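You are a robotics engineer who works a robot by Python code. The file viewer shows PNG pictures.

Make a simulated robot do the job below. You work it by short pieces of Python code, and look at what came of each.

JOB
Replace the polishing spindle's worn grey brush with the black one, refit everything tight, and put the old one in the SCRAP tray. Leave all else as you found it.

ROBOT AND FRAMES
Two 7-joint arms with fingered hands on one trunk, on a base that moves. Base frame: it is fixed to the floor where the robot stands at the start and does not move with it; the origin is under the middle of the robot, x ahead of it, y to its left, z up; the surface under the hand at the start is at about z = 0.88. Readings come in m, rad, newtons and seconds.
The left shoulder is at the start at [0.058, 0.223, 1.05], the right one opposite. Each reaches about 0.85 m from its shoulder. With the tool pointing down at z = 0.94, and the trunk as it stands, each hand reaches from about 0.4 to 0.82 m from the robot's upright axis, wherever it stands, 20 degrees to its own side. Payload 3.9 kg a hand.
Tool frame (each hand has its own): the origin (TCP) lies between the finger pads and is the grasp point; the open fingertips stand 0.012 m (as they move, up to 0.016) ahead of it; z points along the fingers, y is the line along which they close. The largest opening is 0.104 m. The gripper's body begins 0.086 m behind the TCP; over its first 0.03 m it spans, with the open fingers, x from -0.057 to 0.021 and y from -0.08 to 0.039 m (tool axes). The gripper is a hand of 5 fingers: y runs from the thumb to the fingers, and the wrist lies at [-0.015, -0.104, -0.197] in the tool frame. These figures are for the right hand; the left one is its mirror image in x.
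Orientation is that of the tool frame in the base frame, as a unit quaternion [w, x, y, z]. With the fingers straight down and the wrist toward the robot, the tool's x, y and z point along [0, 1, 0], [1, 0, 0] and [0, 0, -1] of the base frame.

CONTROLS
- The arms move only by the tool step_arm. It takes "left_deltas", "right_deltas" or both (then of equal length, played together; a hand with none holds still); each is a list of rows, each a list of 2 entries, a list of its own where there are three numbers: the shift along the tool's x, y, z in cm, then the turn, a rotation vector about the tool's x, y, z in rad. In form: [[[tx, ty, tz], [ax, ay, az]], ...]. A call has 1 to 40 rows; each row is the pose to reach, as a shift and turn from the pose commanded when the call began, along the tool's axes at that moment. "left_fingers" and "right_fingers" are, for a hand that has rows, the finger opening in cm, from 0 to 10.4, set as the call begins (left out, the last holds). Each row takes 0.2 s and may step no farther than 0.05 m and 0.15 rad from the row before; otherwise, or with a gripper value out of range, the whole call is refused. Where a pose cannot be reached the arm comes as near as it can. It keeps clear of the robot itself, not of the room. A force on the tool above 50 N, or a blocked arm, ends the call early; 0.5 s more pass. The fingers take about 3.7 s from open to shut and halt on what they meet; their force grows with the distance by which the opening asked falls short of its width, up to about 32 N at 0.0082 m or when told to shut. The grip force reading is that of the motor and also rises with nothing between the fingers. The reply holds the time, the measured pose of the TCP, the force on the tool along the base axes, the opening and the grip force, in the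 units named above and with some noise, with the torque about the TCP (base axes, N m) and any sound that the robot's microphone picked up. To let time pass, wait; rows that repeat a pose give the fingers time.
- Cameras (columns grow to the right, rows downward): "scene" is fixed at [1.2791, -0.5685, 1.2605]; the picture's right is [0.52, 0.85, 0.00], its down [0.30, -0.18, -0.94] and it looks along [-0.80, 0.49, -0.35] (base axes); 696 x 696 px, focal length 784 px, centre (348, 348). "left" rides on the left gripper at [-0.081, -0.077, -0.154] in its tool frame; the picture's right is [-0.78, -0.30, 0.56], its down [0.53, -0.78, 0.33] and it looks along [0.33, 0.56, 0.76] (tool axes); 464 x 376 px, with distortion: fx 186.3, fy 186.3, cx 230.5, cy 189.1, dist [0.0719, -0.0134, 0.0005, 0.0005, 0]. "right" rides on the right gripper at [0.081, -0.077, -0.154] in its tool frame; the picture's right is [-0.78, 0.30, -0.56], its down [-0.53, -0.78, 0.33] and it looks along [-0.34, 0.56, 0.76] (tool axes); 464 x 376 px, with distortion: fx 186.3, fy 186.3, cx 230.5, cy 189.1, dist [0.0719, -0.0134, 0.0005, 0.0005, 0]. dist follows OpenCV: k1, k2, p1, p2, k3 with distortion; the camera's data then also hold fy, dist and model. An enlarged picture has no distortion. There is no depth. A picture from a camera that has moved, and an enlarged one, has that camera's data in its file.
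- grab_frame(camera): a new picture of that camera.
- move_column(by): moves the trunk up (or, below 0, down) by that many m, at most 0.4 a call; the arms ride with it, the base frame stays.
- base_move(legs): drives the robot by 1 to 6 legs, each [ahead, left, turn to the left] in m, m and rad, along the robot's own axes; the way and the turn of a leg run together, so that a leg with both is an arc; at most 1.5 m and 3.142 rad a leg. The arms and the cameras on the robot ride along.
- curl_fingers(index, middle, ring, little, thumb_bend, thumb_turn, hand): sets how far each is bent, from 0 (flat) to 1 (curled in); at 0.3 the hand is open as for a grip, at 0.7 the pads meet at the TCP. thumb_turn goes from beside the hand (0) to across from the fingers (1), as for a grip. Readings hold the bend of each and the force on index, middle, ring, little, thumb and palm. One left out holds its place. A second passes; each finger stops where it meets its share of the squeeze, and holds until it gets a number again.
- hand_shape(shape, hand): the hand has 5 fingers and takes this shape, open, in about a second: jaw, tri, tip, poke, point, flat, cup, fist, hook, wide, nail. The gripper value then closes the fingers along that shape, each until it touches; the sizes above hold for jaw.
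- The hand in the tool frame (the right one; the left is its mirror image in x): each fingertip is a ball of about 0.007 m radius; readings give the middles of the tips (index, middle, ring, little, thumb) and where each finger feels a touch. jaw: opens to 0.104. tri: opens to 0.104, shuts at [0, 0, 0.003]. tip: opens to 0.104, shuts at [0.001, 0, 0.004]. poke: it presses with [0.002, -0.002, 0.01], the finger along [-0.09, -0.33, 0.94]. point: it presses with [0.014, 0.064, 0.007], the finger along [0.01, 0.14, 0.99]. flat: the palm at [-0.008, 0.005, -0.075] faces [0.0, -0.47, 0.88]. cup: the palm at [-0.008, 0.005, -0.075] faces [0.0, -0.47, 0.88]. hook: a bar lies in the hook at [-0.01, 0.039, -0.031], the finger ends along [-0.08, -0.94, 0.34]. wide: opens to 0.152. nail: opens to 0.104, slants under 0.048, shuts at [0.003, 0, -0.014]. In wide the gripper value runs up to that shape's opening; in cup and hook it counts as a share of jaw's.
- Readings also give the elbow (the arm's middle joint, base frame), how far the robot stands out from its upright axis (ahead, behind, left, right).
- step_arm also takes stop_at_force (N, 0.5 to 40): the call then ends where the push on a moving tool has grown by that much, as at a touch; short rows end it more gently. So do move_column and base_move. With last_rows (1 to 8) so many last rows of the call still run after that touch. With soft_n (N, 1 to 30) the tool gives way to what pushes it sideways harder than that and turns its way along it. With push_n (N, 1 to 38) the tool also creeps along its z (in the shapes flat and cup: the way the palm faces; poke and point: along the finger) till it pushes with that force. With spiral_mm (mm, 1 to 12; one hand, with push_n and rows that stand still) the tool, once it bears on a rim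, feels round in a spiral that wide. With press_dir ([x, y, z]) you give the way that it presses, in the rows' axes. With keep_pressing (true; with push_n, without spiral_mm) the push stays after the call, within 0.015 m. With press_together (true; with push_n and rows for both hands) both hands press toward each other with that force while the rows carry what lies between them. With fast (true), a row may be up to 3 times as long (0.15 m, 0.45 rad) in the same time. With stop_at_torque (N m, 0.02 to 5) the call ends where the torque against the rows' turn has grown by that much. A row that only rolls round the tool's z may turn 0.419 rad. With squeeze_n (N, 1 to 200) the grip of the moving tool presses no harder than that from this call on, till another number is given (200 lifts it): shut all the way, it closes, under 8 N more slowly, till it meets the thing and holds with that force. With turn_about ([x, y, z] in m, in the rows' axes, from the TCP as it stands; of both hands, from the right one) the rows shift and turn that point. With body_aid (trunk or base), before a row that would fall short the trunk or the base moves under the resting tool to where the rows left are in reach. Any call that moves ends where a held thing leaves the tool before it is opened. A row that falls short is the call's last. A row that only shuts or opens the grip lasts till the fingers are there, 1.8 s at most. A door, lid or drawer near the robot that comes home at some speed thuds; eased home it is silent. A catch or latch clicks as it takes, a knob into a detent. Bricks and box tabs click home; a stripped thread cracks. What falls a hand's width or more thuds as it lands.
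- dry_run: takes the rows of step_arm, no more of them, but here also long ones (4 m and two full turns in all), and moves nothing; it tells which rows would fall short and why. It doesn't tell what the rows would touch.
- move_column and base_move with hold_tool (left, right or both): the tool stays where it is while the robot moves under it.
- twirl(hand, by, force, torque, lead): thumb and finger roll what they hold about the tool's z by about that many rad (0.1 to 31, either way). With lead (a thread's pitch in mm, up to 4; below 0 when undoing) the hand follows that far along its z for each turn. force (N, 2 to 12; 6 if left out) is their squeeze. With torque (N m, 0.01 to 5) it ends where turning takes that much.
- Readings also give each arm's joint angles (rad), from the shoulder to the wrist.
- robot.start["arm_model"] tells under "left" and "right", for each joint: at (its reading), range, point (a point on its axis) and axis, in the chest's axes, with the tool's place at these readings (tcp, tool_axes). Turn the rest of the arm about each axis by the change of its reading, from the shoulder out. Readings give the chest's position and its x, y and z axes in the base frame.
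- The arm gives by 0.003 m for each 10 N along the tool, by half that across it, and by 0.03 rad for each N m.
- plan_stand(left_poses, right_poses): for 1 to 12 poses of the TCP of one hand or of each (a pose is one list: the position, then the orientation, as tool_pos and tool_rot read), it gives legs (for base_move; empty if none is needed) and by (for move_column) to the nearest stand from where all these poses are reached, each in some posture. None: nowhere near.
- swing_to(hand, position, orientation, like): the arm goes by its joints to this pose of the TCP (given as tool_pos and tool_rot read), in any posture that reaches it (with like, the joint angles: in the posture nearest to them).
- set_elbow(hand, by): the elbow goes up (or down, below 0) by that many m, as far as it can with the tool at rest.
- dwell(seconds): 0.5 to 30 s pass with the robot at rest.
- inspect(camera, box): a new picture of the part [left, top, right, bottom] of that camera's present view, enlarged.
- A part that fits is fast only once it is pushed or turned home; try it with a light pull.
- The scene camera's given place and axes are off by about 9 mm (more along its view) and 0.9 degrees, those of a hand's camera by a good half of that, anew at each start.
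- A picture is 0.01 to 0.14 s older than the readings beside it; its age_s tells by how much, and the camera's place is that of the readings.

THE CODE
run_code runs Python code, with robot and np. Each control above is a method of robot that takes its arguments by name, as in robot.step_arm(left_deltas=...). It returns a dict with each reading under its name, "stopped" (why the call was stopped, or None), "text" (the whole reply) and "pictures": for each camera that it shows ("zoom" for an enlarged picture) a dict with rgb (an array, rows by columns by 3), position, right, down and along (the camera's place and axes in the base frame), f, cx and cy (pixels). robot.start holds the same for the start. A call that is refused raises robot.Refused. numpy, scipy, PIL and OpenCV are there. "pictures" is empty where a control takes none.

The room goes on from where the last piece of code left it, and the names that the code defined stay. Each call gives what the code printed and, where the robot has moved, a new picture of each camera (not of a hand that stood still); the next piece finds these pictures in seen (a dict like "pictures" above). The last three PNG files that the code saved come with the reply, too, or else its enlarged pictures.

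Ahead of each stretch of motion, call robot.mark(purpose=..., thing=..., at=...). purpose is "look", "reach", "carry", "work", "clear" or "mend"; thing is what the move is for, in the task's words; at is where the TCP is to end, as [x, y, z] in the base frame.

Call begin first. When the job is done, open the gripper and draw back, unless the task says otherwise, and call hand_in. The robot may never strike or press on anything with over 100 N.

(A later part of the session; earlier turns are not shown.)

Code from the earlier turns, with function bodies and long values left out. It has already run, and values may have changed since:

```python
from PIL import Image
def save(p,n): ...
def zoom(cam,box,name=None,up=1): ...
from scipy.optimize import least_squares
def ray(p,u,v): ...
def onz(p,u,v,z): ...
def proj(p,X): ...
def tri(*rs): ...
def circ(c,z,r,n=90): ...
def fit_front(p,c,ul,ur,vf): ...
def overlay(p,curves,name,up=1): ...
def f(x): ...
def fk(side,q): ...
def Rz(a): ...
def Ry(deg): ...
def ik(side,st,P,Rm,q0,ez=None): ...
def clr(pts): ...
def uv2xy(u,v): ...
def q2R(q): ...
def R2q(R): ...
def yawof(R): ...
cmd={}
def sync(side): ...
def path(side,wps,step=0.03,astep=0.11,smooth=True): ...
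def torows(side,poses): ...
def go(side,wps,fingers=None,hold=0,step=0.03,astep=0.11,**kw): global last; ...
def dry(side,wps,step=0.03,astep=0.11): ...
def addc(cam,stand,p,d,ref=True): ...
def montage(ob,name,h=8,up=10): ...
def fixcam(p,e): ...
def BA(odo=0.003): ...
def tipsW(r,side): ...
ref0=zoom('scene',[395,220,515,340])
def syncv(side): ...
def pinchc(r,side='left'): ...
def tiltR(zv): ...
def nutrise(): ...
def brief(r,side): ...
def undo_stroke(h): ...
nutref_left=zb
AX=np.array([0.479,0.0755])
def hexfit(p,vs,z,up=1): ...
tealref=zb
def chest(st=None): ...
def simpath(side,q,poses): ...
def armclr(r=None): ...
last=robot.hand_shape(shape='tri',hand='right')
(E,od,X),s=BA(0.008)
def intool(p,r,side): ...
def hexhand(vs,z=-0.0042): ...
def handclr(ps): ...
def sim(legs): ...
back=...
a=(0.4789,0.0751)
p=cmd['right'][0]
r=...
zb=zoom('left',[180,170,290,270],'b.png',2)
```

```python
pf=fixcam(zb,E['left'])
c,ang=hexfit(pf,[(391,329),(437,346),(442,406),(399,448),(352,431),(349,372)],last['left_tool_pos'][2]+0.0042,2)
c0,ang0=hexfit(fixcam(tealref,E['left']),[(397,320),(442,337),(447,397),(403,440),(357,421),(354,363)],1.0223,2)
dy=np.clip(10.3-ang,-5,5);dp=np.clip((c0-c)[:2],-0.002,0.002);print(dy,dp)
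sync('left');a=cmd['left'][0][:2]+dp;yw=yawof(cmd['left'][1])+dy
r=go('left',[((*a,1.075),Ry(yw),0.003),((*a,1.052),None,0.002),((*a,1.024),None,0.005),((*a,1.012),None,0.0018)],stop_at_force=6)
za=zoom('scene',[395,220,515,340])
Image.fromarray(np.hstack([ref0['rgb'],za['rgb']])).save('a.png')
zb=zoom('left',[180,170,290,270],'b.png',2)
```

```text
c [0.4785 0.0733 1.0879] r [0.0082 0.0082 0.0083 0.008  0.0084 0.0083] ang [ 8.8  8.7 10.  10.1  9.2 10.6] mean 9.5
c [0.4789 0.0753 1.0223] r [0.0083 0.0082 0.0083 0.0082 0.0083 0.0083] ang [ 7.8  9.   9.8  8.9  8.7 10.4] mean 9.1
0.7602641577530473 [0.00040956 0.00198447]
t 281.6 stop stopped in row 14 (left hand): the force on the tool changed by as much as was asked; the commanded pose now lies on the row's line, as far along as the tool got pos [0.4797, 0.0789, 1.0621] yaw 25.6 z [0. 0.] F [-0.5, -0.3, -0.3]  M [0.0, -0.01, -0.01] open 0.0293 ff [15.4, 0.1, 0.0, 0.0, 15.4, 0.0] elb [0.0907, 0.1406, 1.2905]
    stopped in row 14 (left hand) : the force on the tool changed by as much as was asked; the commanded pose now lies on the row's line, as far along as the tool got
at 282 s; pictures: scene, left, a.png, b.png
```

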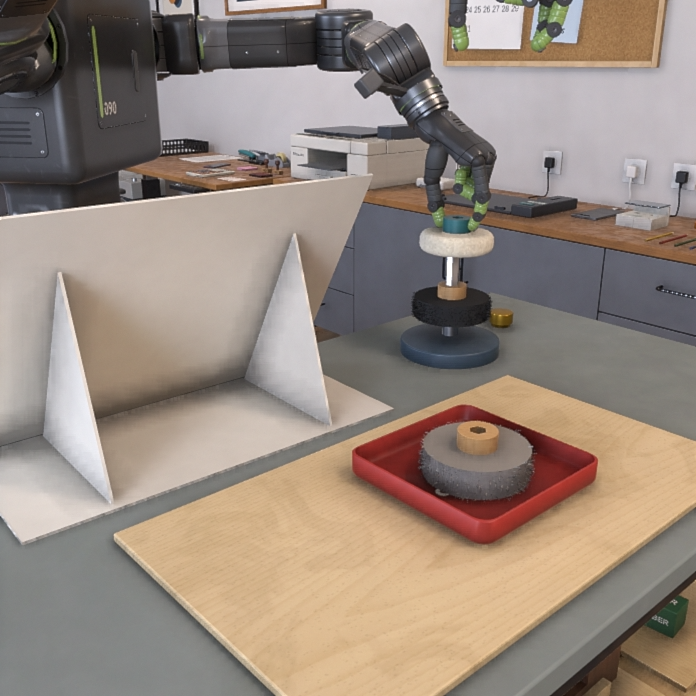

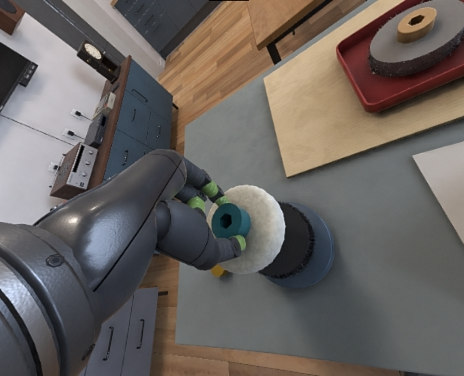

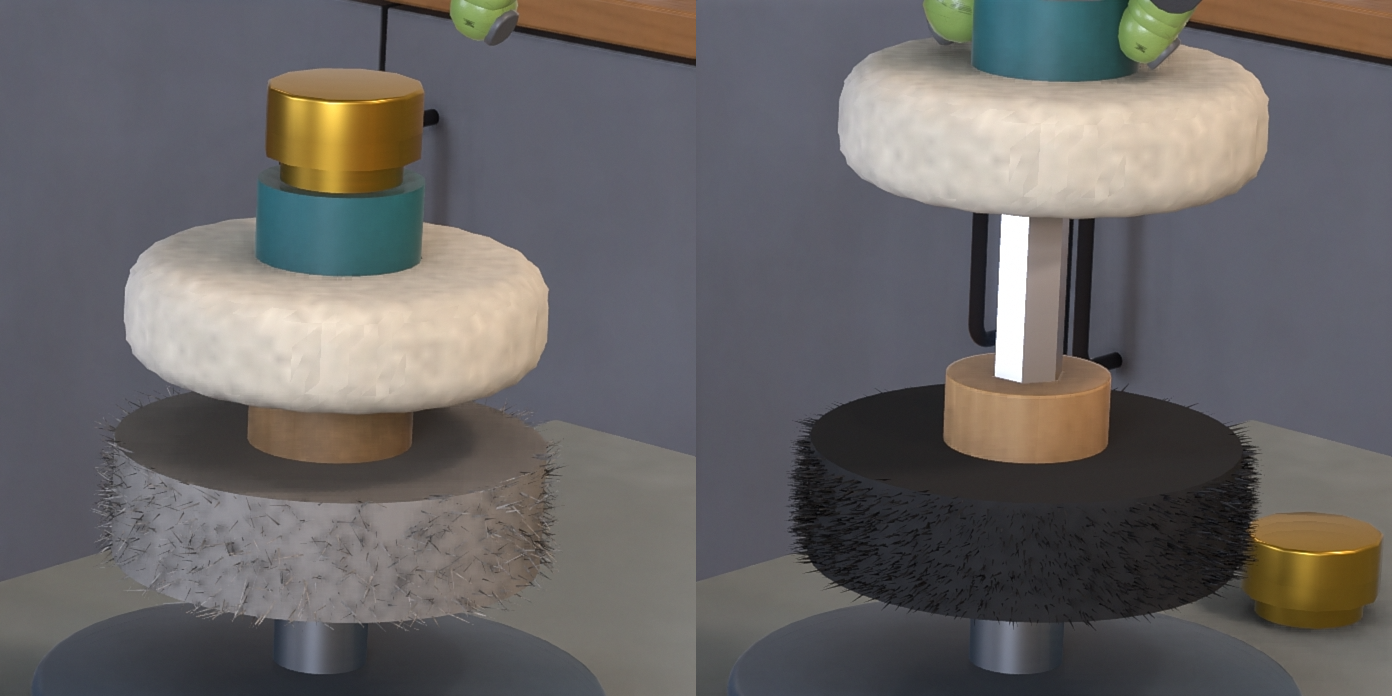

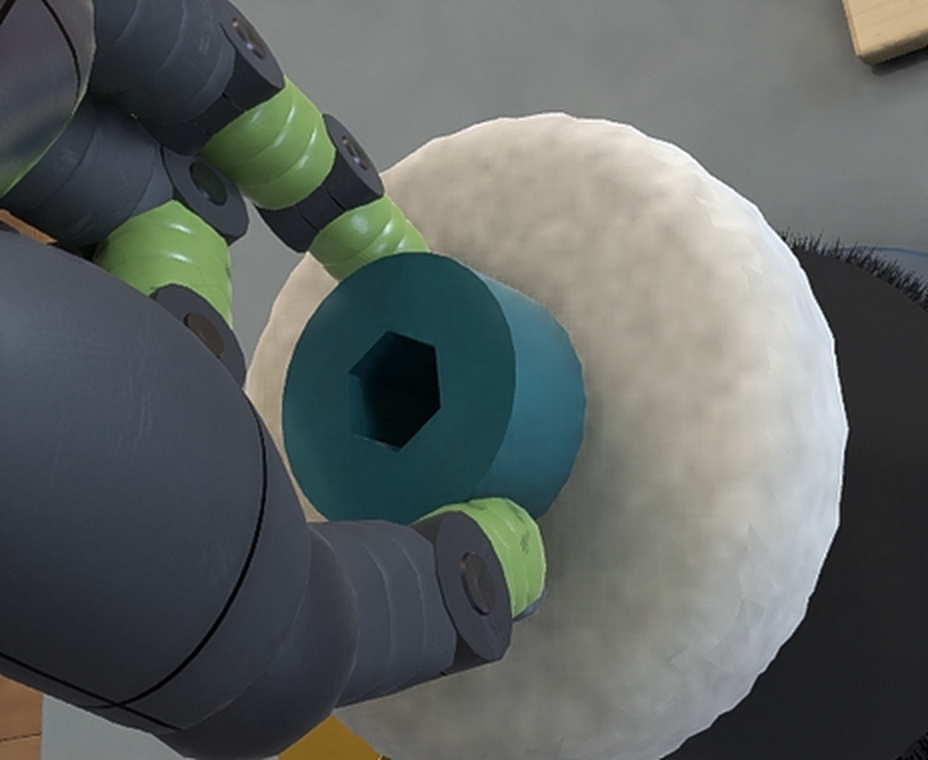

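```python
pf=fixcam(zb,E['left'])
c,ang=hexfit(pf,[(390,330),(436,347),(441,407),(397,450),(352,433),(349,373)],last['left_tool_pos'][2]+0.0042,2)
off=(c-c0)[:2];rt=np.array([0.63,0.78]);al=np.array([-0.78,0.63]);print(off,off@rt,off@al)
dp=-(rt*0.0027+al*(off@al)*0.8);print(dp)
a=cmd['left'][0][:2]+dp
robot.mark(purpose='mend',thing="white wheel",at=[float(a[0]),float(a[1]),1.018])
r=go('left',[((*a,1.0625),Ry(25.3),0.0016),((*a,1.0625),None),((*a,1.052),None,0.0016),((*a,1.024),None,0.005),((*a,1.012),None,0.0018)],stop_at_force=7)
za=zoom('scene',[395,220,515,340])
Image.fromarray(np.hstack([ref0['rgb'],za['rgb']])).save('a.png')
zb=zoom('left',[180,170,290,270],'b.png',2)
```

```text
c [0.4795 0.0771 1.0663] r [0.0083 0.0083 0.0082 0.0081 0.0084 0.0082] ang [ 9.6  9.7 10.8  9.3 11.  10.7] mean 10.2
[0.00053837 0.00182815] 0.0017651323571092183 0.0007318102141476524
[-0.00124435 -0.00247483]
t 286.9 stop stopped in row 23 (left hand): the force on the tool changed by as much as was asked; the commanded pose now lies on the row's line, as far along as the tool got pos [0.4795, 0.0744, 1.0179] yaw 25.5 z [ 0.004 -0.   ] F [2.4, -1.2, -1.5]  M [-0.02, -0.04, -0.01] open 0.0301 ff [17.3, 0.0, 0.0, 0.1, 15.2, 0.0] elb [0.0927, 0.1378, 1.2643]
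    stopped in row 23 (left hand) : the force on the tool changed by as much as was asked; the commanded pose now lies on the row's line, as far along as the tool got
at 287 s; pictures: scene, left, a.png, b.png
```

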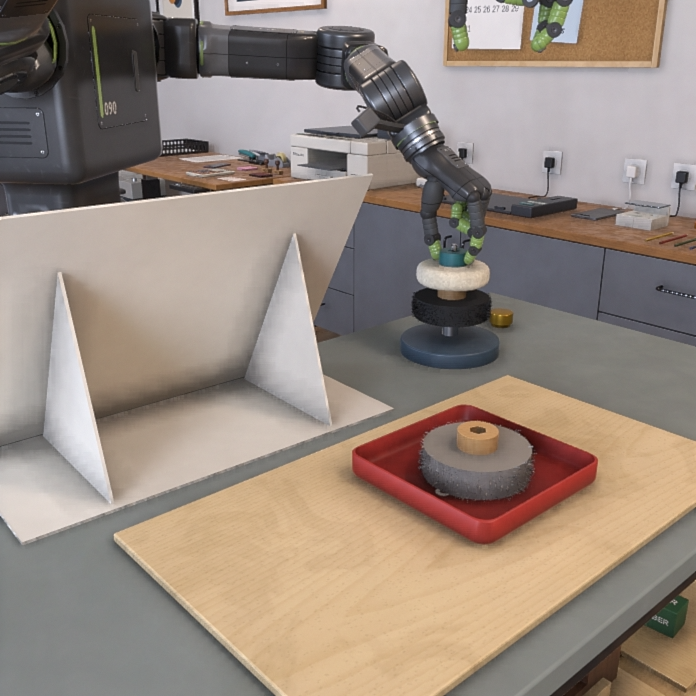

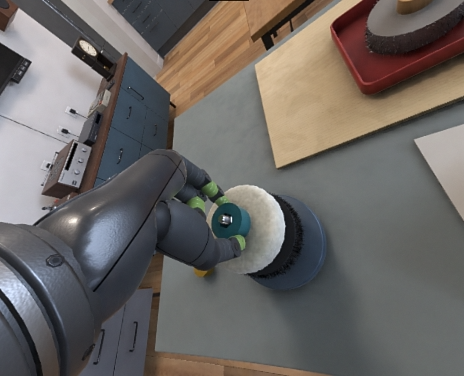

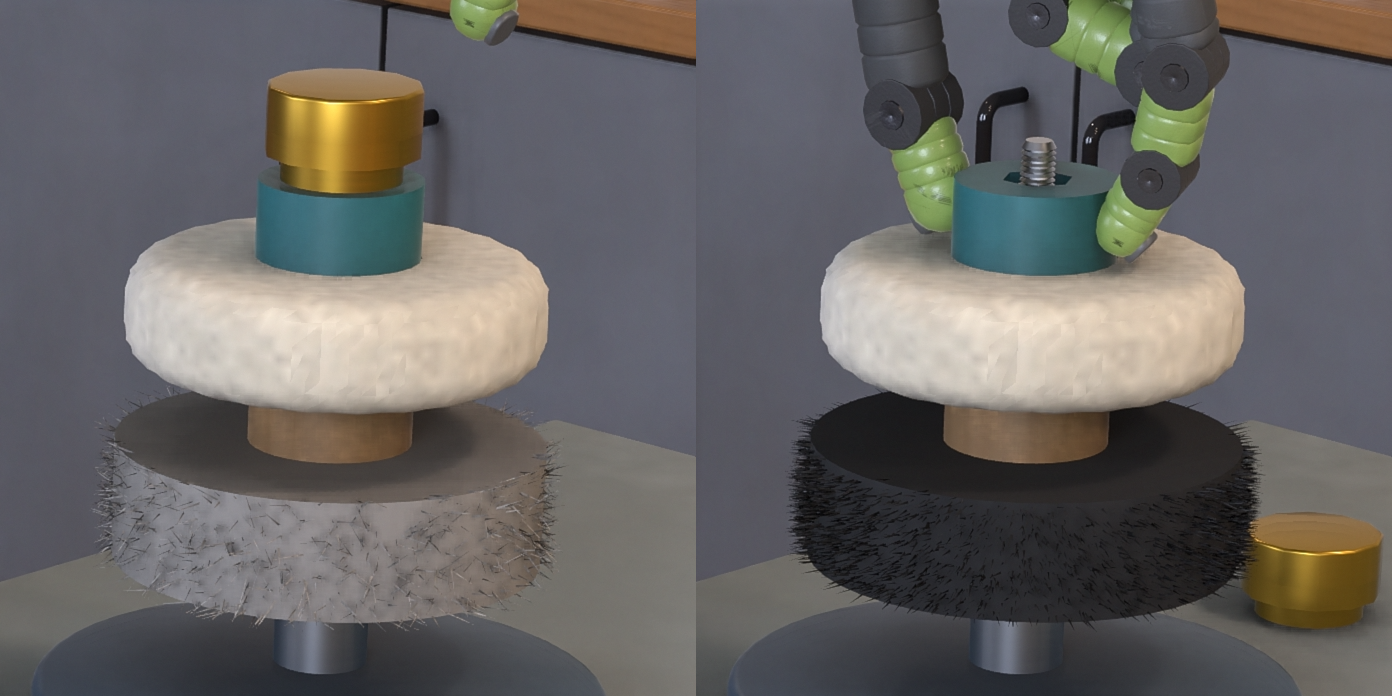

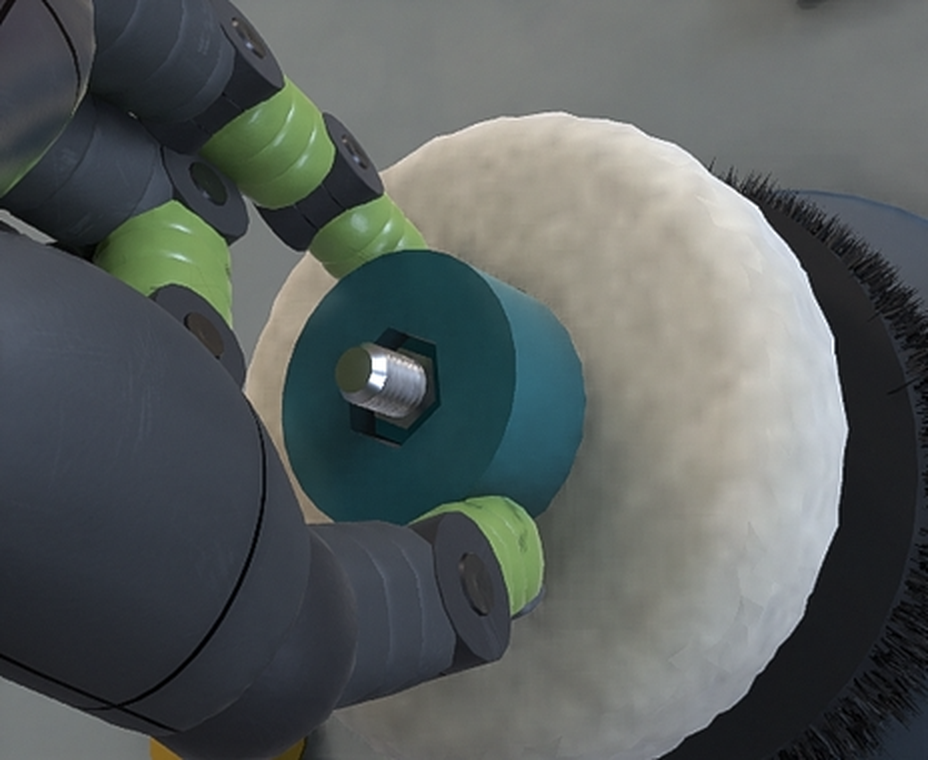

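```python
robot.mark(purpose='clear',thing="white wheel",at=[0.479,0.0755,1.055])
p=cmd['left'][0]
r=go('left',[(p,None),(p,None),(p,None),(p,None),(p+[0,0,0.012],None,0.006),((*AX,1.054),Ry(25),0.012)],fingers=5.2)
robot.mark(purpose='reach',thing="polishing spindle's nut",at=[0.432,0.2115,0.899])
n=(0.4318,0.2114)
r=go('left',[((0.472,0.095,1.06),Ry(23),0.012),((0.448,0.16,1.052),Ry(16),0.024),((0.433,0.205,1.0),Ry(10),0.026),((*n,0.93),Ry(9),0.024),((*n,0.905),Ry(9),0.009),((*n,0.9),Ry(9),0.005)],hold=1)
za=zoom('scene',[420,220,560,360],'a.png')
zb=zoom('left',[180,170,290,270],'b.png',2)
```

```text
t 290.1 stop None pos [0.4784, 0.0772, 1.056] yaw 25.0 z [-0.003 -0.005] F [0.0, 0.2, 0.1]  M [0.0, 0.01, -0.04] open 0.0525 ff [0.0, 0.0, 0.1, 0.0, 0.1, 0.0] elb [0.0907, 0.141, 1.282]
t 293.6 stop None pos [0.4316, 0.212, 0.9009] yaw 9.2 z [-0.007 -0.002] F [-0.4, 0.4, 0.3]  M [-0.01, 0.02, 0.0] open 0.0525 ff [0.0, 0.1, 0.1, 0.0, 0.0, 0.0] elb [0.0418, 0.1465, 1.1898]
at 294 s; pictures: scene, left, a.png, b.png
```

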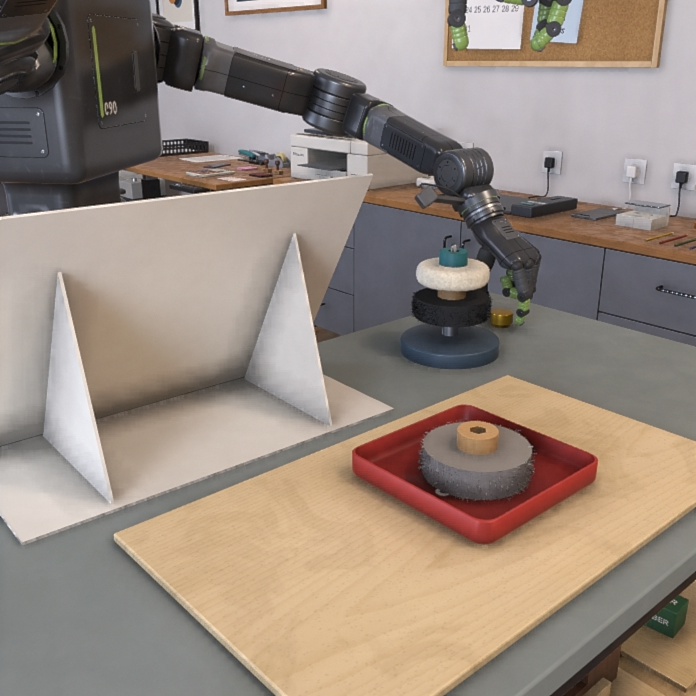

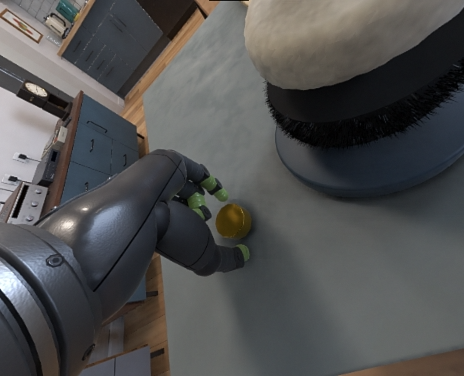

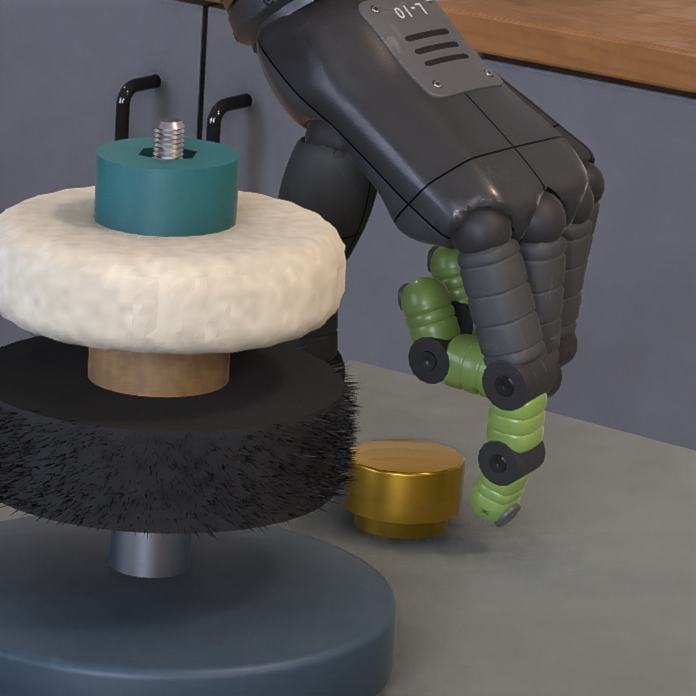

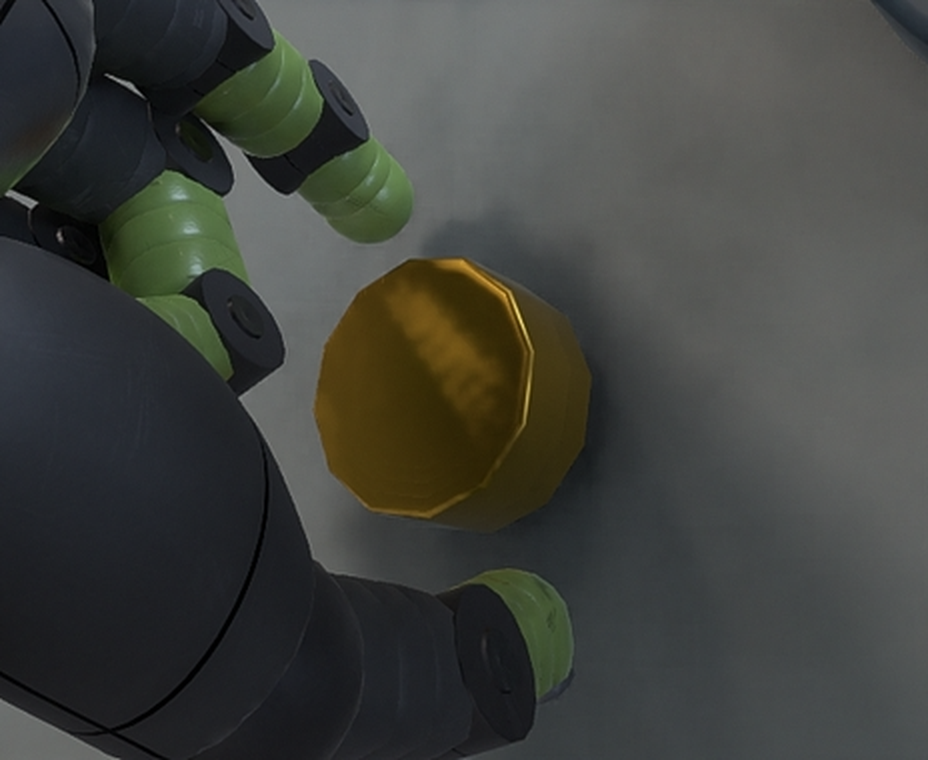

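```python
cmd['left']=(cmd['left'][0],tiltR([-0.004,-0.003,-1])@cmd['left'][1])
r=go('left',[(cmd['left'][0]+[0,-0.0003,-0.0012],Ry(9))],fingers=0,squeeze_n=10,hold=8)
print(r['left_grasp_force'],r.get('left_touch'))
zb0=zoom('left',[180,170,290,270],'c.png',2)
if r['left_grasp_force']>7:
    sync('left');p=cmd['left'][0]
    robot.mark(purpose='carry',thing="polishing spindle's nut",at=[0.479,0.0755,1.045])
    r=go('left',[(p+[0,0,0.02],Ry(9),0.01),((0.432,0.21,0.98),Ry(15),0.022),((0.438,0.19,1.04),Ry(35),0.022),((0.468,0.105,1.068),Ry(78),0.02),((*AX,1.066),Ry(99),0.012),((*AX,1.054),Ry(99),0.006)],astep=0.13,hold=2)
za=zoom('scene',[395,220,515,340],'a.png')
zb=zoom('left',[180,170,290,270],'b.png',2)
```

```text
t 295.8 stop None pos [0.4306, 0.2108, 0.899] yaw 9.2 z [-0.007 -0.002] F [0.3, 0.4, 0.2] [0.15, -0.05, 0.11] M [0.02, -0.05, 0.0] open 0.0287 ff [9.9, 0.1, 0.0, 0.0, 9.7, 0.1] elb [0.039, 0.1477, 1.1916]
9.6 [[0.0004, 0.017, 0.0044], None, None, None, [-0.0003, -0.0184, 0.0028]]
t 300.3 stop None pos [0.478, 0.0748, 1.0562] yaw 98.7 z [0.01  0.003] F [-0.2, 0.3, -1.9] [0.29, 0.1, -1.5] M [0.02, -0.02, -0.01] open 0.0286 ff [9.7, 0.0, 0.1, 0.0, 9.7, 0.1] elb [0.1871, 0.0658, 1.2735]
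at 300 s; pictures: scene, left, c.png, a.png, b.png
```

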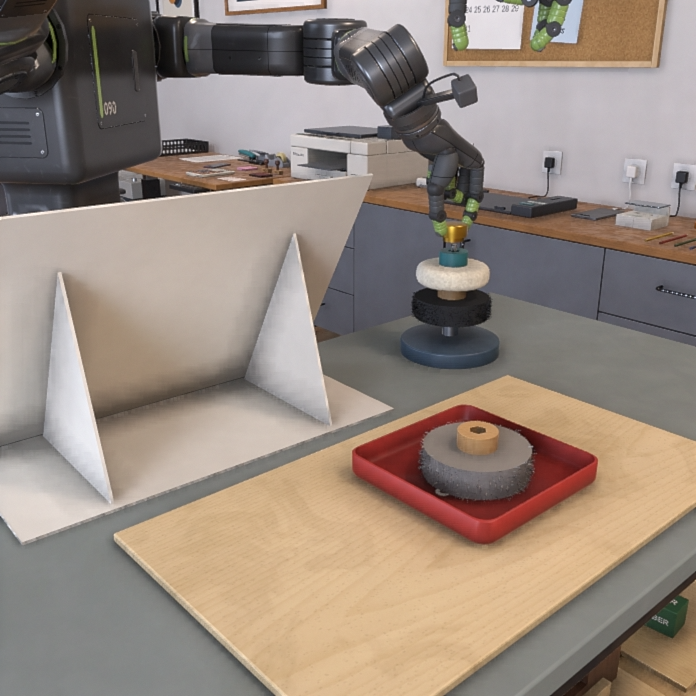

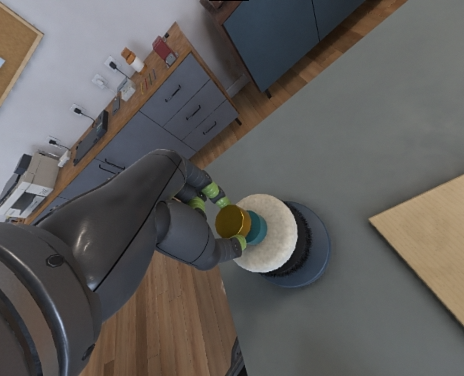

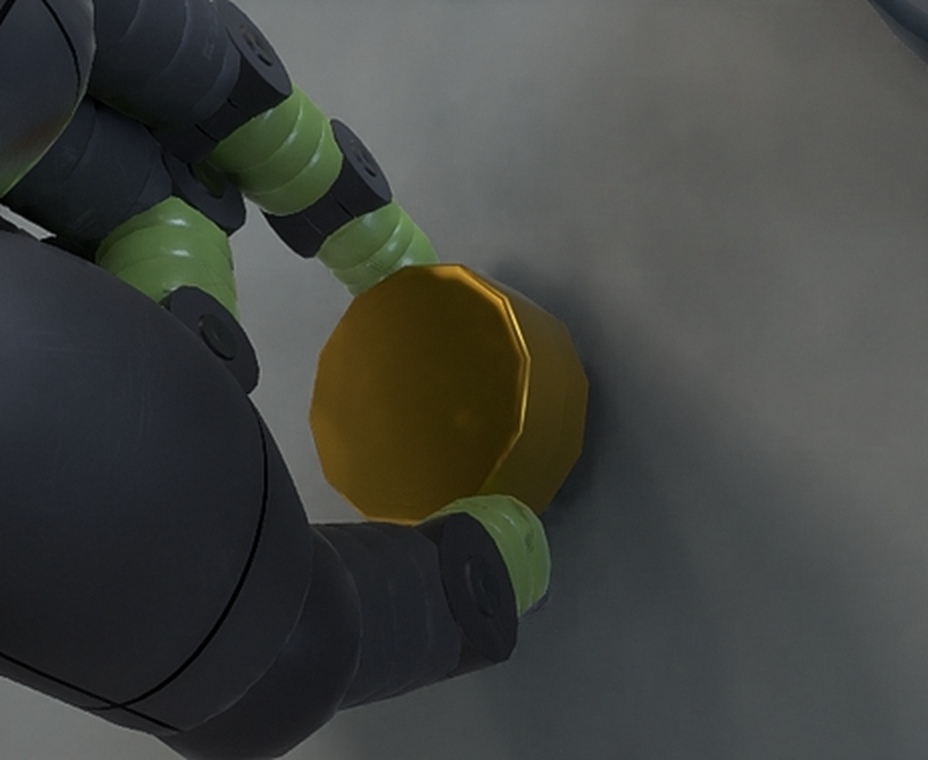

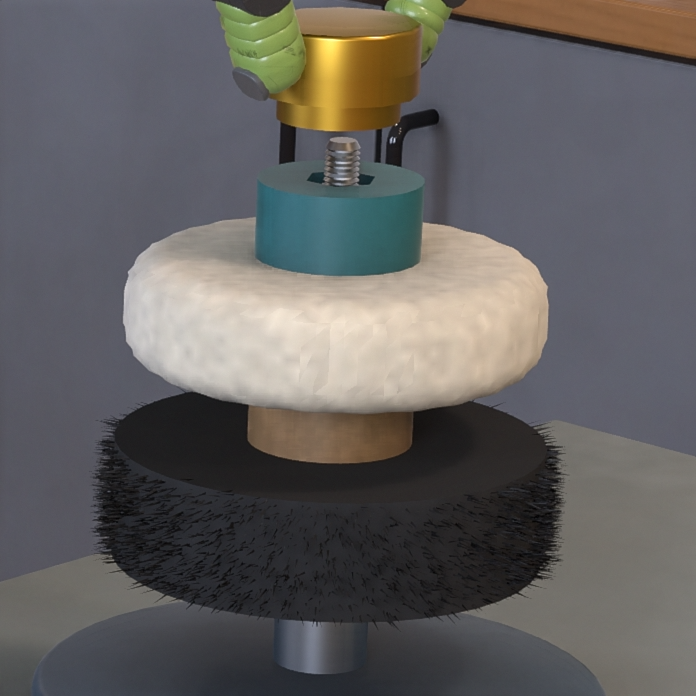

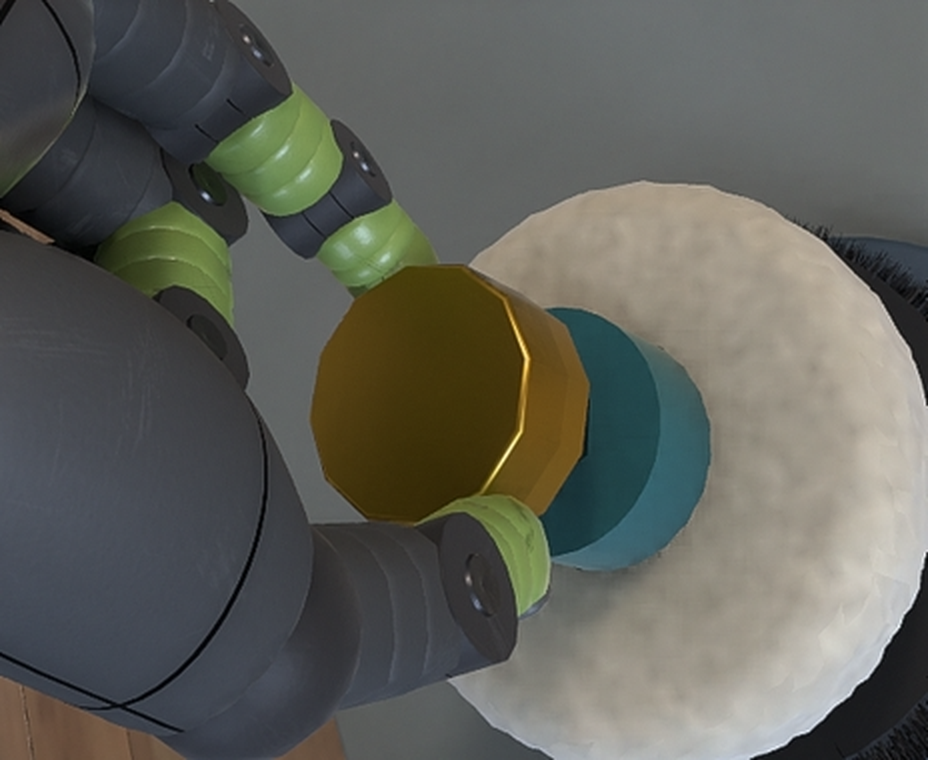

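```python
def circfit(p,pts,z,r=None):
    V=np.array([onz(p,u/2,v/2,z)[:2] for u,v in pts])
    s=least_squares(lambda x:np.linalg.norm(V-x[:2],axis=1)-(x[2] if r is None else r),[*V.mean(0),0.018]);return s.x
pf=fixcam(zb,E['left'])
nv=[(410,265),(463,267),(509,302),(528,359),(520,431),(483,492),(369,520),(325,480),(311,419),(320,353),(355,297)]
tv=[(565,308),(610,320),(645,360),(660,415),(650,470),(615,525),(570,551)]
print(circfit(pf,nv,1.0588),circfit(pf,tv,1.0223),circfit(pf,tv,1.0223,0.0188))
pr=fixcam(nutref_left,E['left'])
print(circfit(pr,[(395,257),(447,259),(494,296),(513,358),(503,428),(465,490),(352,517),(308,473),(294,408),(305,342),(341,286)],1.0521))
overlay(pf,[circ(AX,1.0223,0.0188),circ(AX,1.0588,0.018),circ(AX,1.0045,0.0188)],'a.png',2)
```

```text
[0.47996491 0.07302427 0.01760426] [0.47999331 0.07516162 0.01880595] [0.48000077 0.07515988 0.018     ]
[0.4799136  0.07516263 0.01795412]
at 300 s; pictures: a.png
```

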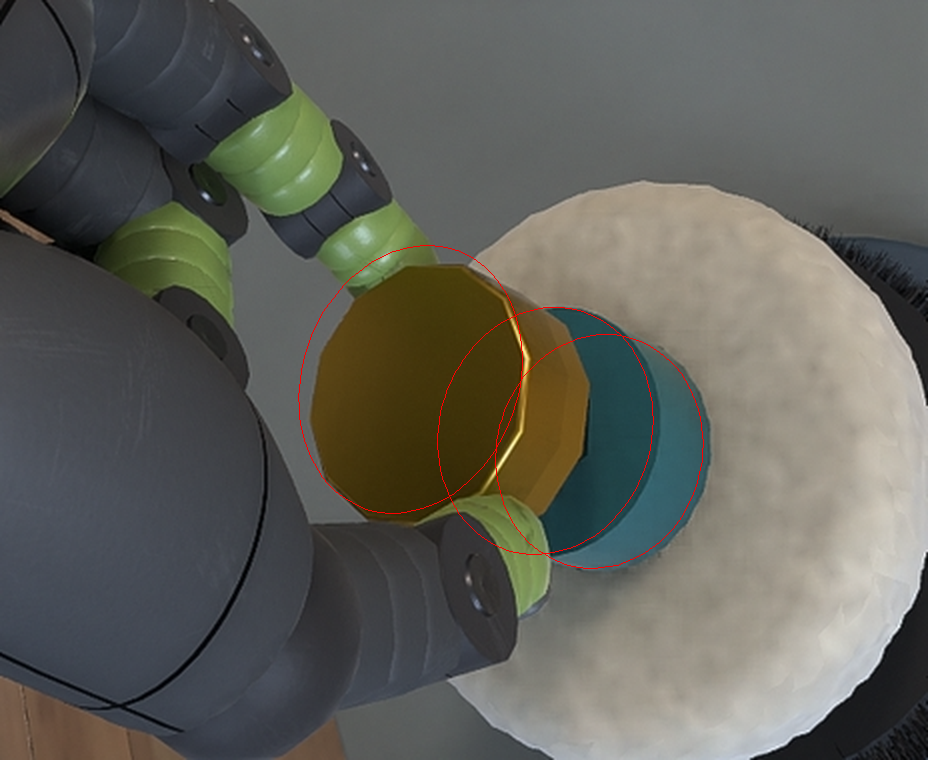

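```python
p,R=cmd['left'];R=tiltR([-0.006,-0.006,-1])@R;p=p+[0,0.0018,0]
r=go('left',[(p-[0,0,0.002],R),(p-[0,0,0.003],R),(p-[0,0,0.014],R,0.001)],stop_at_force=3.5)
h=nutrise();print(h)
zb=zoom('left',[180,170,290,270],'b.png',2)
```

```text
t 302.9 stop stopped in row 11 (left hand): the force on the tool changed by as much as was asked; the commanded pose now lies on the row's line, as far along as the tool got pos [0.4785, 0.0772, 1.048] yaw 98.7 z [ 0.    -0.006] F [2.2, -1.1, -2.6]  M [0.03, -0.03, 0.0] open 0.0278 ff [9.2, 0.1, 0.0, 0.1, 10.3, 0.1] elb [0.1838, 0.0657, 1.267]
    stopped in row 11 (left hand) : the force on the tool changed by as much as was asked; the commanded pose now lies on the row's line, as far along as the tool got
5.1
at 303 s; pictures: scene, left, a.png, b.png
```

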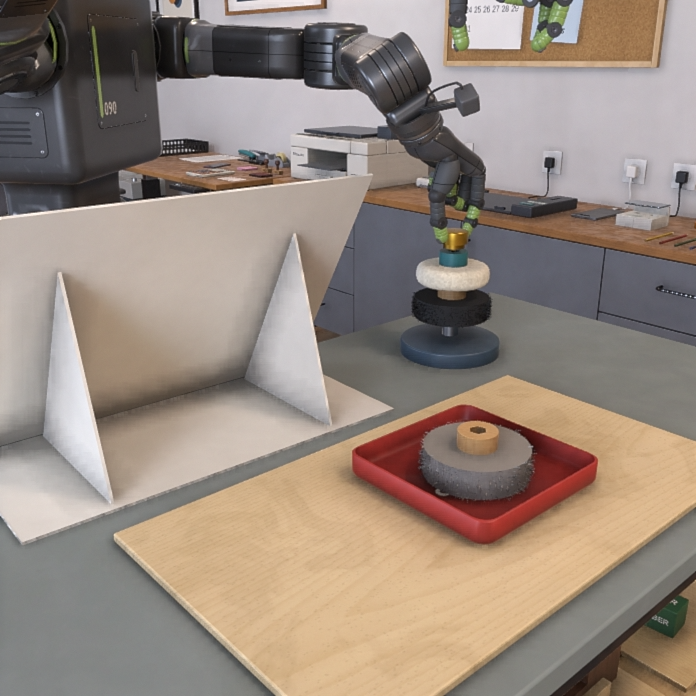

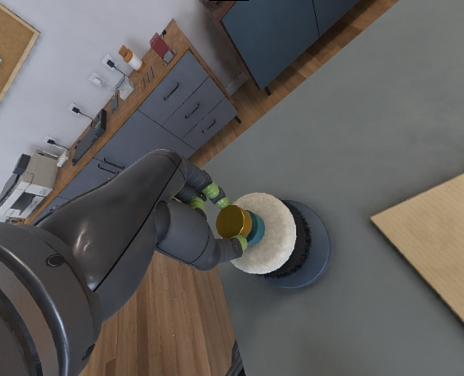

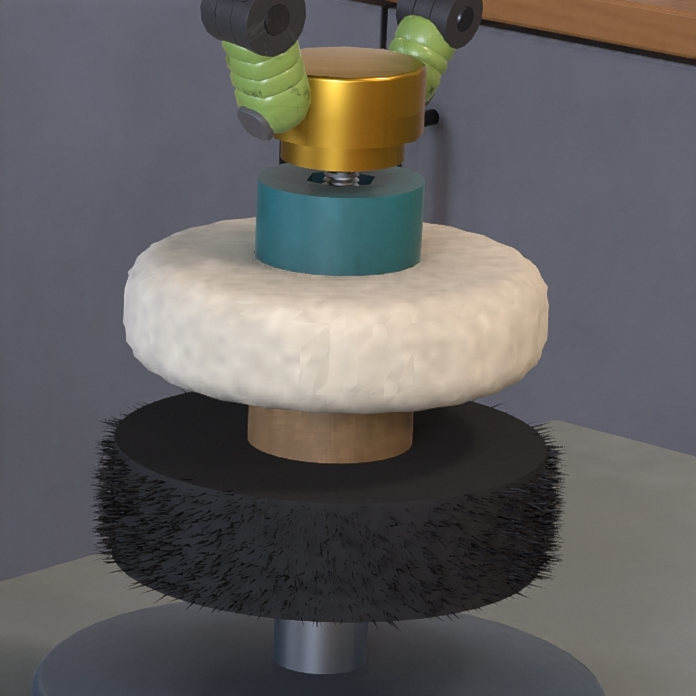

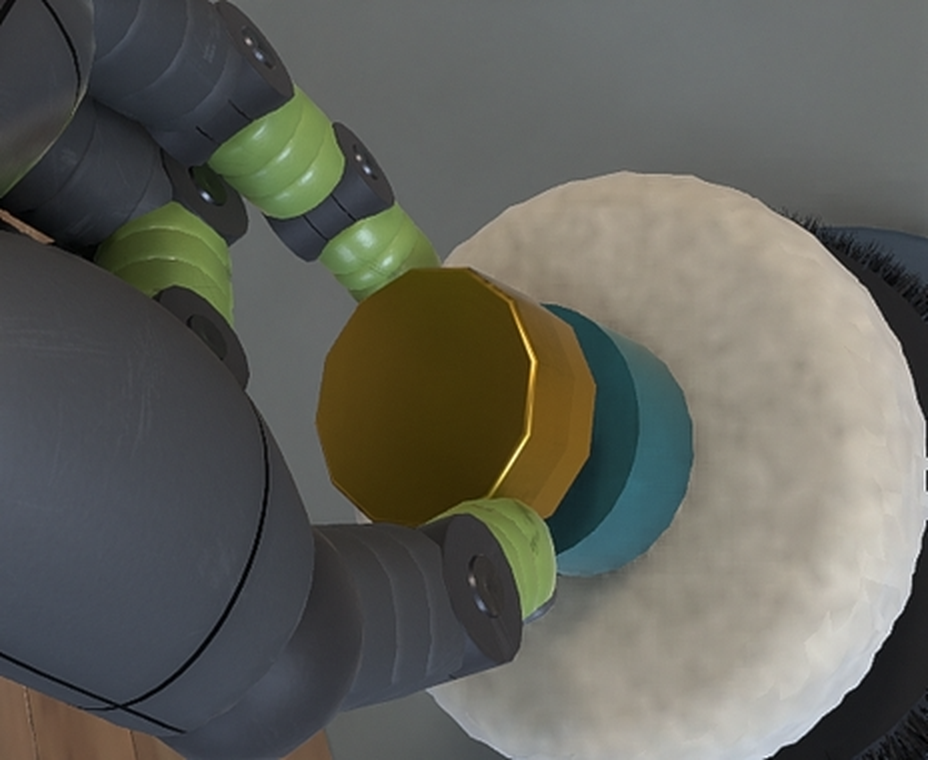

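```python
robot.mark(purpose='work',thing="polishing spindle's nut",at=[0.479,0.0755,1.0405])
def onax(yaw,z,o=0.001): return (np.array([*AX,z])+Ry(yaw)[:,1]*o,Ry(yaw))
r=go('left',[onax(91,1.0455),onax(50,1.045),onax(0,1.0448),onax(-51,1.0447)],astep=0.146,stop_at_torque=0.25)
h2=nutrise();print(h2,h2-h,pinchc(r));h=h2
zb=zoom('left',[180,170,290,270],'b.png',2)
```

```text
t 307.3 stop None pos [0.4802, 0.0754, 1.0464] yaw -51.0 z [0.003 0.003] F [2.7, -1.4, 0.1]  M [-0.01, -0.02, 0.04] open 0.0265 ff [11.5, 0.0, 0.1, 0.0, 8.8, 0.1] elb [0.1226, 0.1185, 1.2402]
14.63 9.530000000000001 [0.4801 0.0759 1.0423]
at 307 s; pictures: scene, left, a.png, b.png
```

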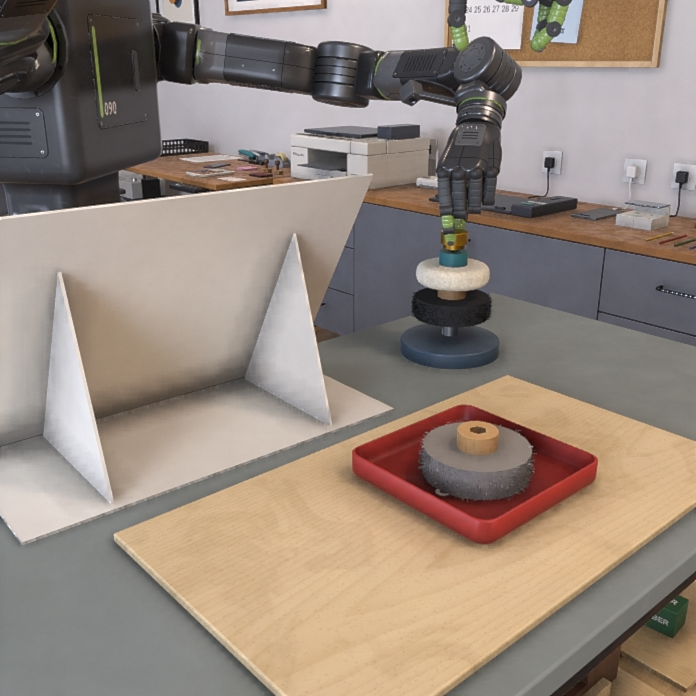

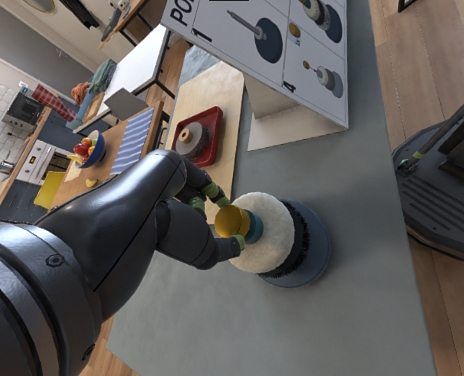

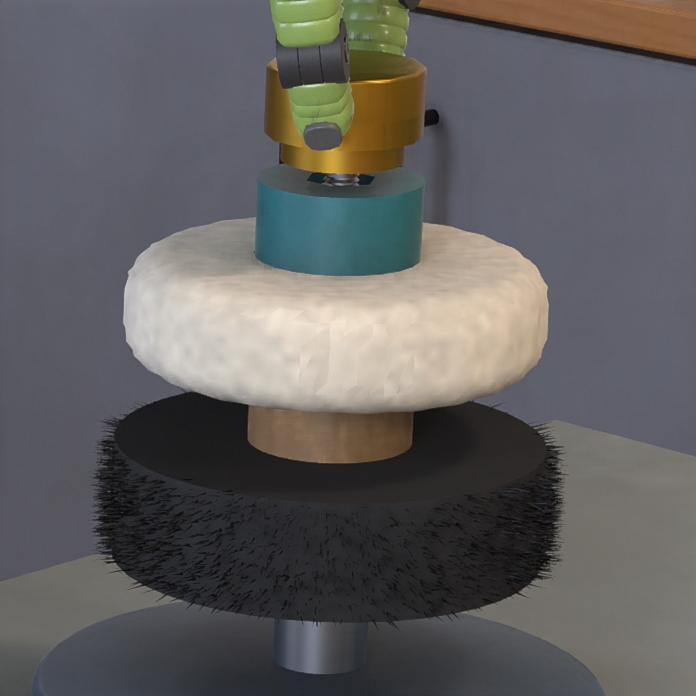

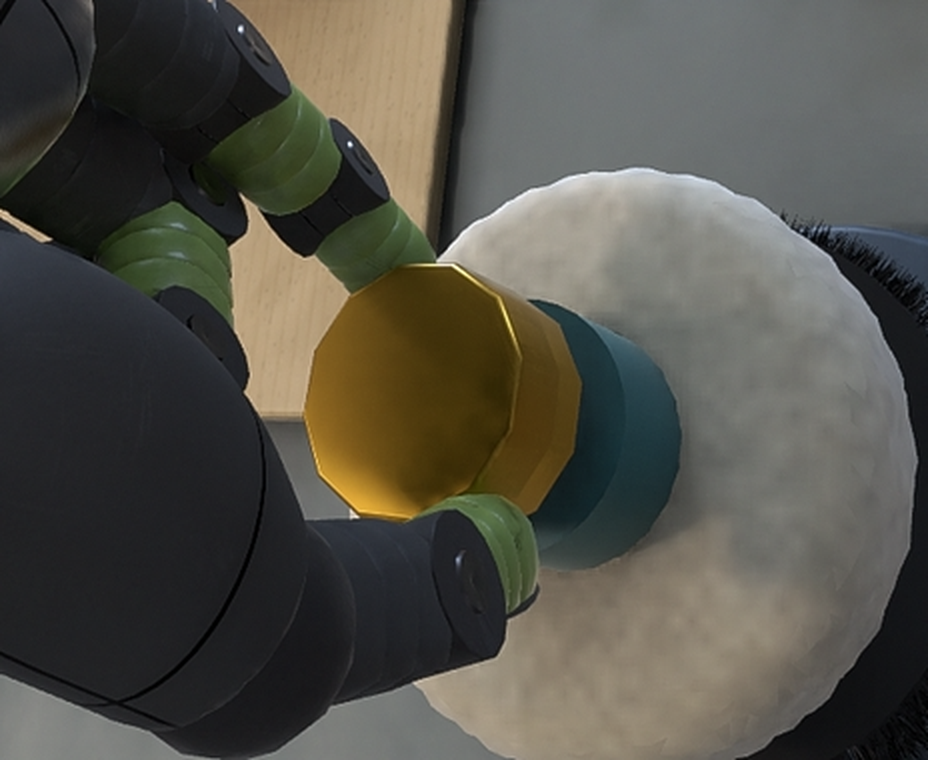

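```python
def nutlow():
    a=zoom('scene',[395,220,515,340]);out=[]
    for im in (ref0,a):
        s=im['rgb'][158:205,330:356].astype(float).mean(1);g=(s[:,0]-s[:,2])
        i0=np.where(g>35)[0][-1];th=(g[i0-4]+g[i0+4])/2
        i=np.where(g>th)[0][-1];out.append(i+(g[i]-th)/(g[i]-g[i+1]))
    Image.fromarray(a['rgb']).save('a.png')
    return round((out[0]-out[1])/4.35,2)
h=nutlow();print(h)
```

```text
4.54
at 307 s; pictures: a.png
```

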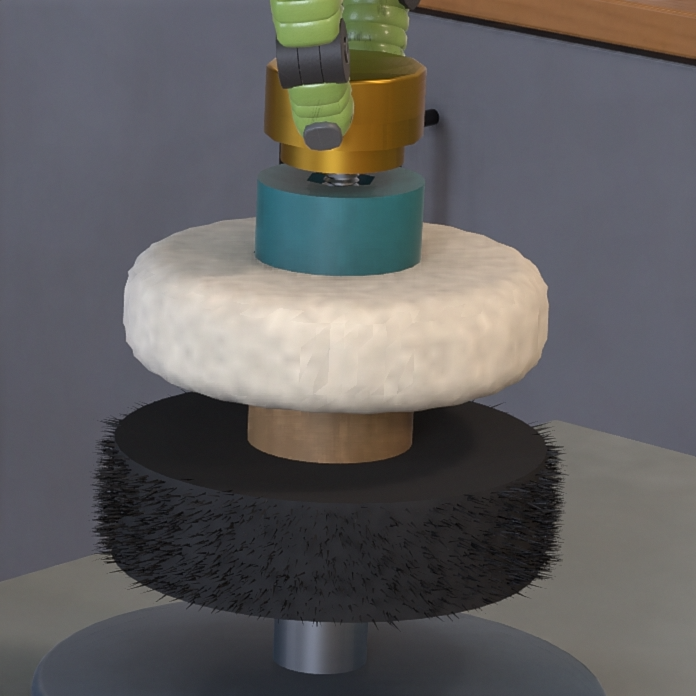

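```python
sync('left');cmd['left']=(cmd['left'][0],Ry(-51))
def do_stroke(h,sq=10,tq=0.25,astep=0.146):
    zn=1.0402+h/1000;p=cmd['left'][0]
    r=go('left',[(p,None),(p,None),(p,None),((*AX,zn),Ry(99))],fingers=4.3,astep=0.146)
    if r['stopped']: return None
    r=go('left',[(cmd['left'][0],None)],fingers=0,squeeze_n=sq);print(pinchc(r))
    if r['left_grasp_force']<6: return None
    r=go('left',[((*AX,zn-0.0008),Ry(-51))],astep=astep,stop_at_torque=tq);print(pinchc(r))
    return r
for k in range(4):
    r=do_stroke(h);h2=nutlow();print('RISE',h2,round(h2-h,2))
    d=h2-h;h=h2
    if r is None or r['stopped'] or abs(d+0.52)>0.2: break
zb=zoom('left',[180,170,290,270],'b.png',2)
```

```text
t 312.9 stop None pos [0.477, 0.0755, 1.0451] yaw 99.1 z [ 0.002 -0.004] F [0.1, 0.6, -0.1]  M [0.02, 0.03, -0.02] open 0.0442 ff [0.1, 0.0, 0.0, 0.0, 0.0, 0.1] elb [0.1866, 0.064, 1.267]
t 314.4 stop None pos [0.4771, 0.0752, 1.0429] yaw 98.8 z [ 0.002 -0.002] F [0.1, -0.1, -0.4] [-0.09, -0.03, -0.24] M [0.04, -0.01, 0.01] open 0.0332 ff [7.7, 0.1, 0.0, 0.0, 8.0, 0.0] elb [0.1867, 0.0647, 1.2692]
[0.4764 0.076  1.0393]
t 318.6 stop None pos [0.4795, 0.0766, 1.0419] yaw -50.7 z [ 0.003 -0.003] F [4.3, 2.9, -0.4]  M [-0.01, -0.01, 0.06] open 0.0321 ff [8.3, 0.0, 0.0, 0.0, 8.6, 0.0] elb [0.1205, 0.1196, 1.2388]
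[0.4809 0.0763 1.0383]
RISE 3.98 -0.56
t 325.5 stop None pos [0.4779, 0.0743, 1.0442] yaw 99.2 z [ 0.002 -0.002] F [0.8, 0.4, -0.4]  M [-0.02, 0.03, 0.01] open 0.0435 ff [0.0, 0.0, 0.0, 0.0, 0.1, 0.1] elb [0.1877, 0.0629, 1.2657]
t 327.0 stop None pos [0.4789, 0.0751, 1.0423] yaw 99.2 z [0.002 0.   ] F [-0.7, 1.0, -0.5] [-0.06, 0.33, -0.05] M [0.02, 0.01, 0.0] open 0.0312 ff [8.7, 0.0, 0.0, 0.0, 8.1, 0.0] elb [0.1877, 0.0629, 1.2657]
[0.4799 0.0764 1.0388]
t 331.2 stop None pos [0.4782, 0.0757, 1.0428] yaw -51.0 z [0.006 0.   ] F [3.5, 3.7, 0.0]  M [-0.01, -0.01, 0.04] open 0.0299 ff [8.6, 0.1, 0.0, 0.0, 8.8, 0.0] elb [0.1199, 0.1167, 1.2372]
[0.4786 0.0751 1.0392]
RISE 3.5 -0.48
t 337.6 stop None pos [0.4784, 0.0752, 1.0432] yaw 98.8 z [0.006 0.002] F [-0.8, 0.0, -0.8]  M [0.01, 0.0, -0.03] open 0.0426 ff [0.0, 0.0, 0.1, 0.1, 0.0, 0.1] elb [0.1871, 0.0608, 1.2679]
t 339.0 stop None pos [0.4781, 0.0756, 1.0433] yaw 98.8 z [0.004 0.   ] F [-0.8, 0.8, -0.1] [-0.13, 0.45, 0.13] M [0.0, -0.01, 0.0] open 0.0309 ff [9.1, 0.0, 0.1, 0.0, 8.3, 0.0] elb [0.1871, 0.0608, 1.2679]
[0.478  0.075  1.0398]
t 343.0 stop None pos [0.4808, 0.0765, 1.042] yaw -50.8 z [0.008 0.001] F [3.3, 1.4, 0.7]  M [0.01, -0.02, 0.02] open 0.0303 ff [9.7, 0.0, 0.0, 0.0, 8.9, 0.0] elb [0.1159, 0.118, 1.2363]
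[0.4811 0.0766 1.0383]
RISE 2.93 -0.57
t 348.4 stop None pos [0.4769, 0.0747, 1.0435] yaw 99.1 z [ 0.    -0.002] F [0.5, 0.1, 0.2]  M [0.02, 0.01, 0.0] open 0.0419 ff [0.1, 0.1, 0.0, 0.0, 0.0, 0.0] elb [0.1864, 0.064, 1.2651]
t 349.8 stop None pos [0.4774, 0.0757, 1.0407] yaw 99.1 z [0. 0.] F [-0.4, 0.3, -0.4] [-0.79, 0.54, 0.02] M [0.01, 0.03, 0.04] open 0.0319 ff [8.6, 0.0, 0.0, 0.0, 7.1, 0.0] elb [0.1864, 0.063, 1.2678]
[0.4783 0.0753 1.0376]
t 353.9 stop None pos [0.4799, 0.077, 1.0422] yaw -51.0 z [0.011 0.004] F [4.9, 1.5, -0.5]  M [0.04, -0.01, 0.03] open 0.0311 ff [9.8, 0.0, 0.0, 0.0, 7.3, 0.0] elb [0.1195, 0.1209, 1.2357]
[0.4788 0.0763 1.0387]
RISE 2.36 -0.57
at 354 s; pictures: scene, right, left, a.png, b.png
```

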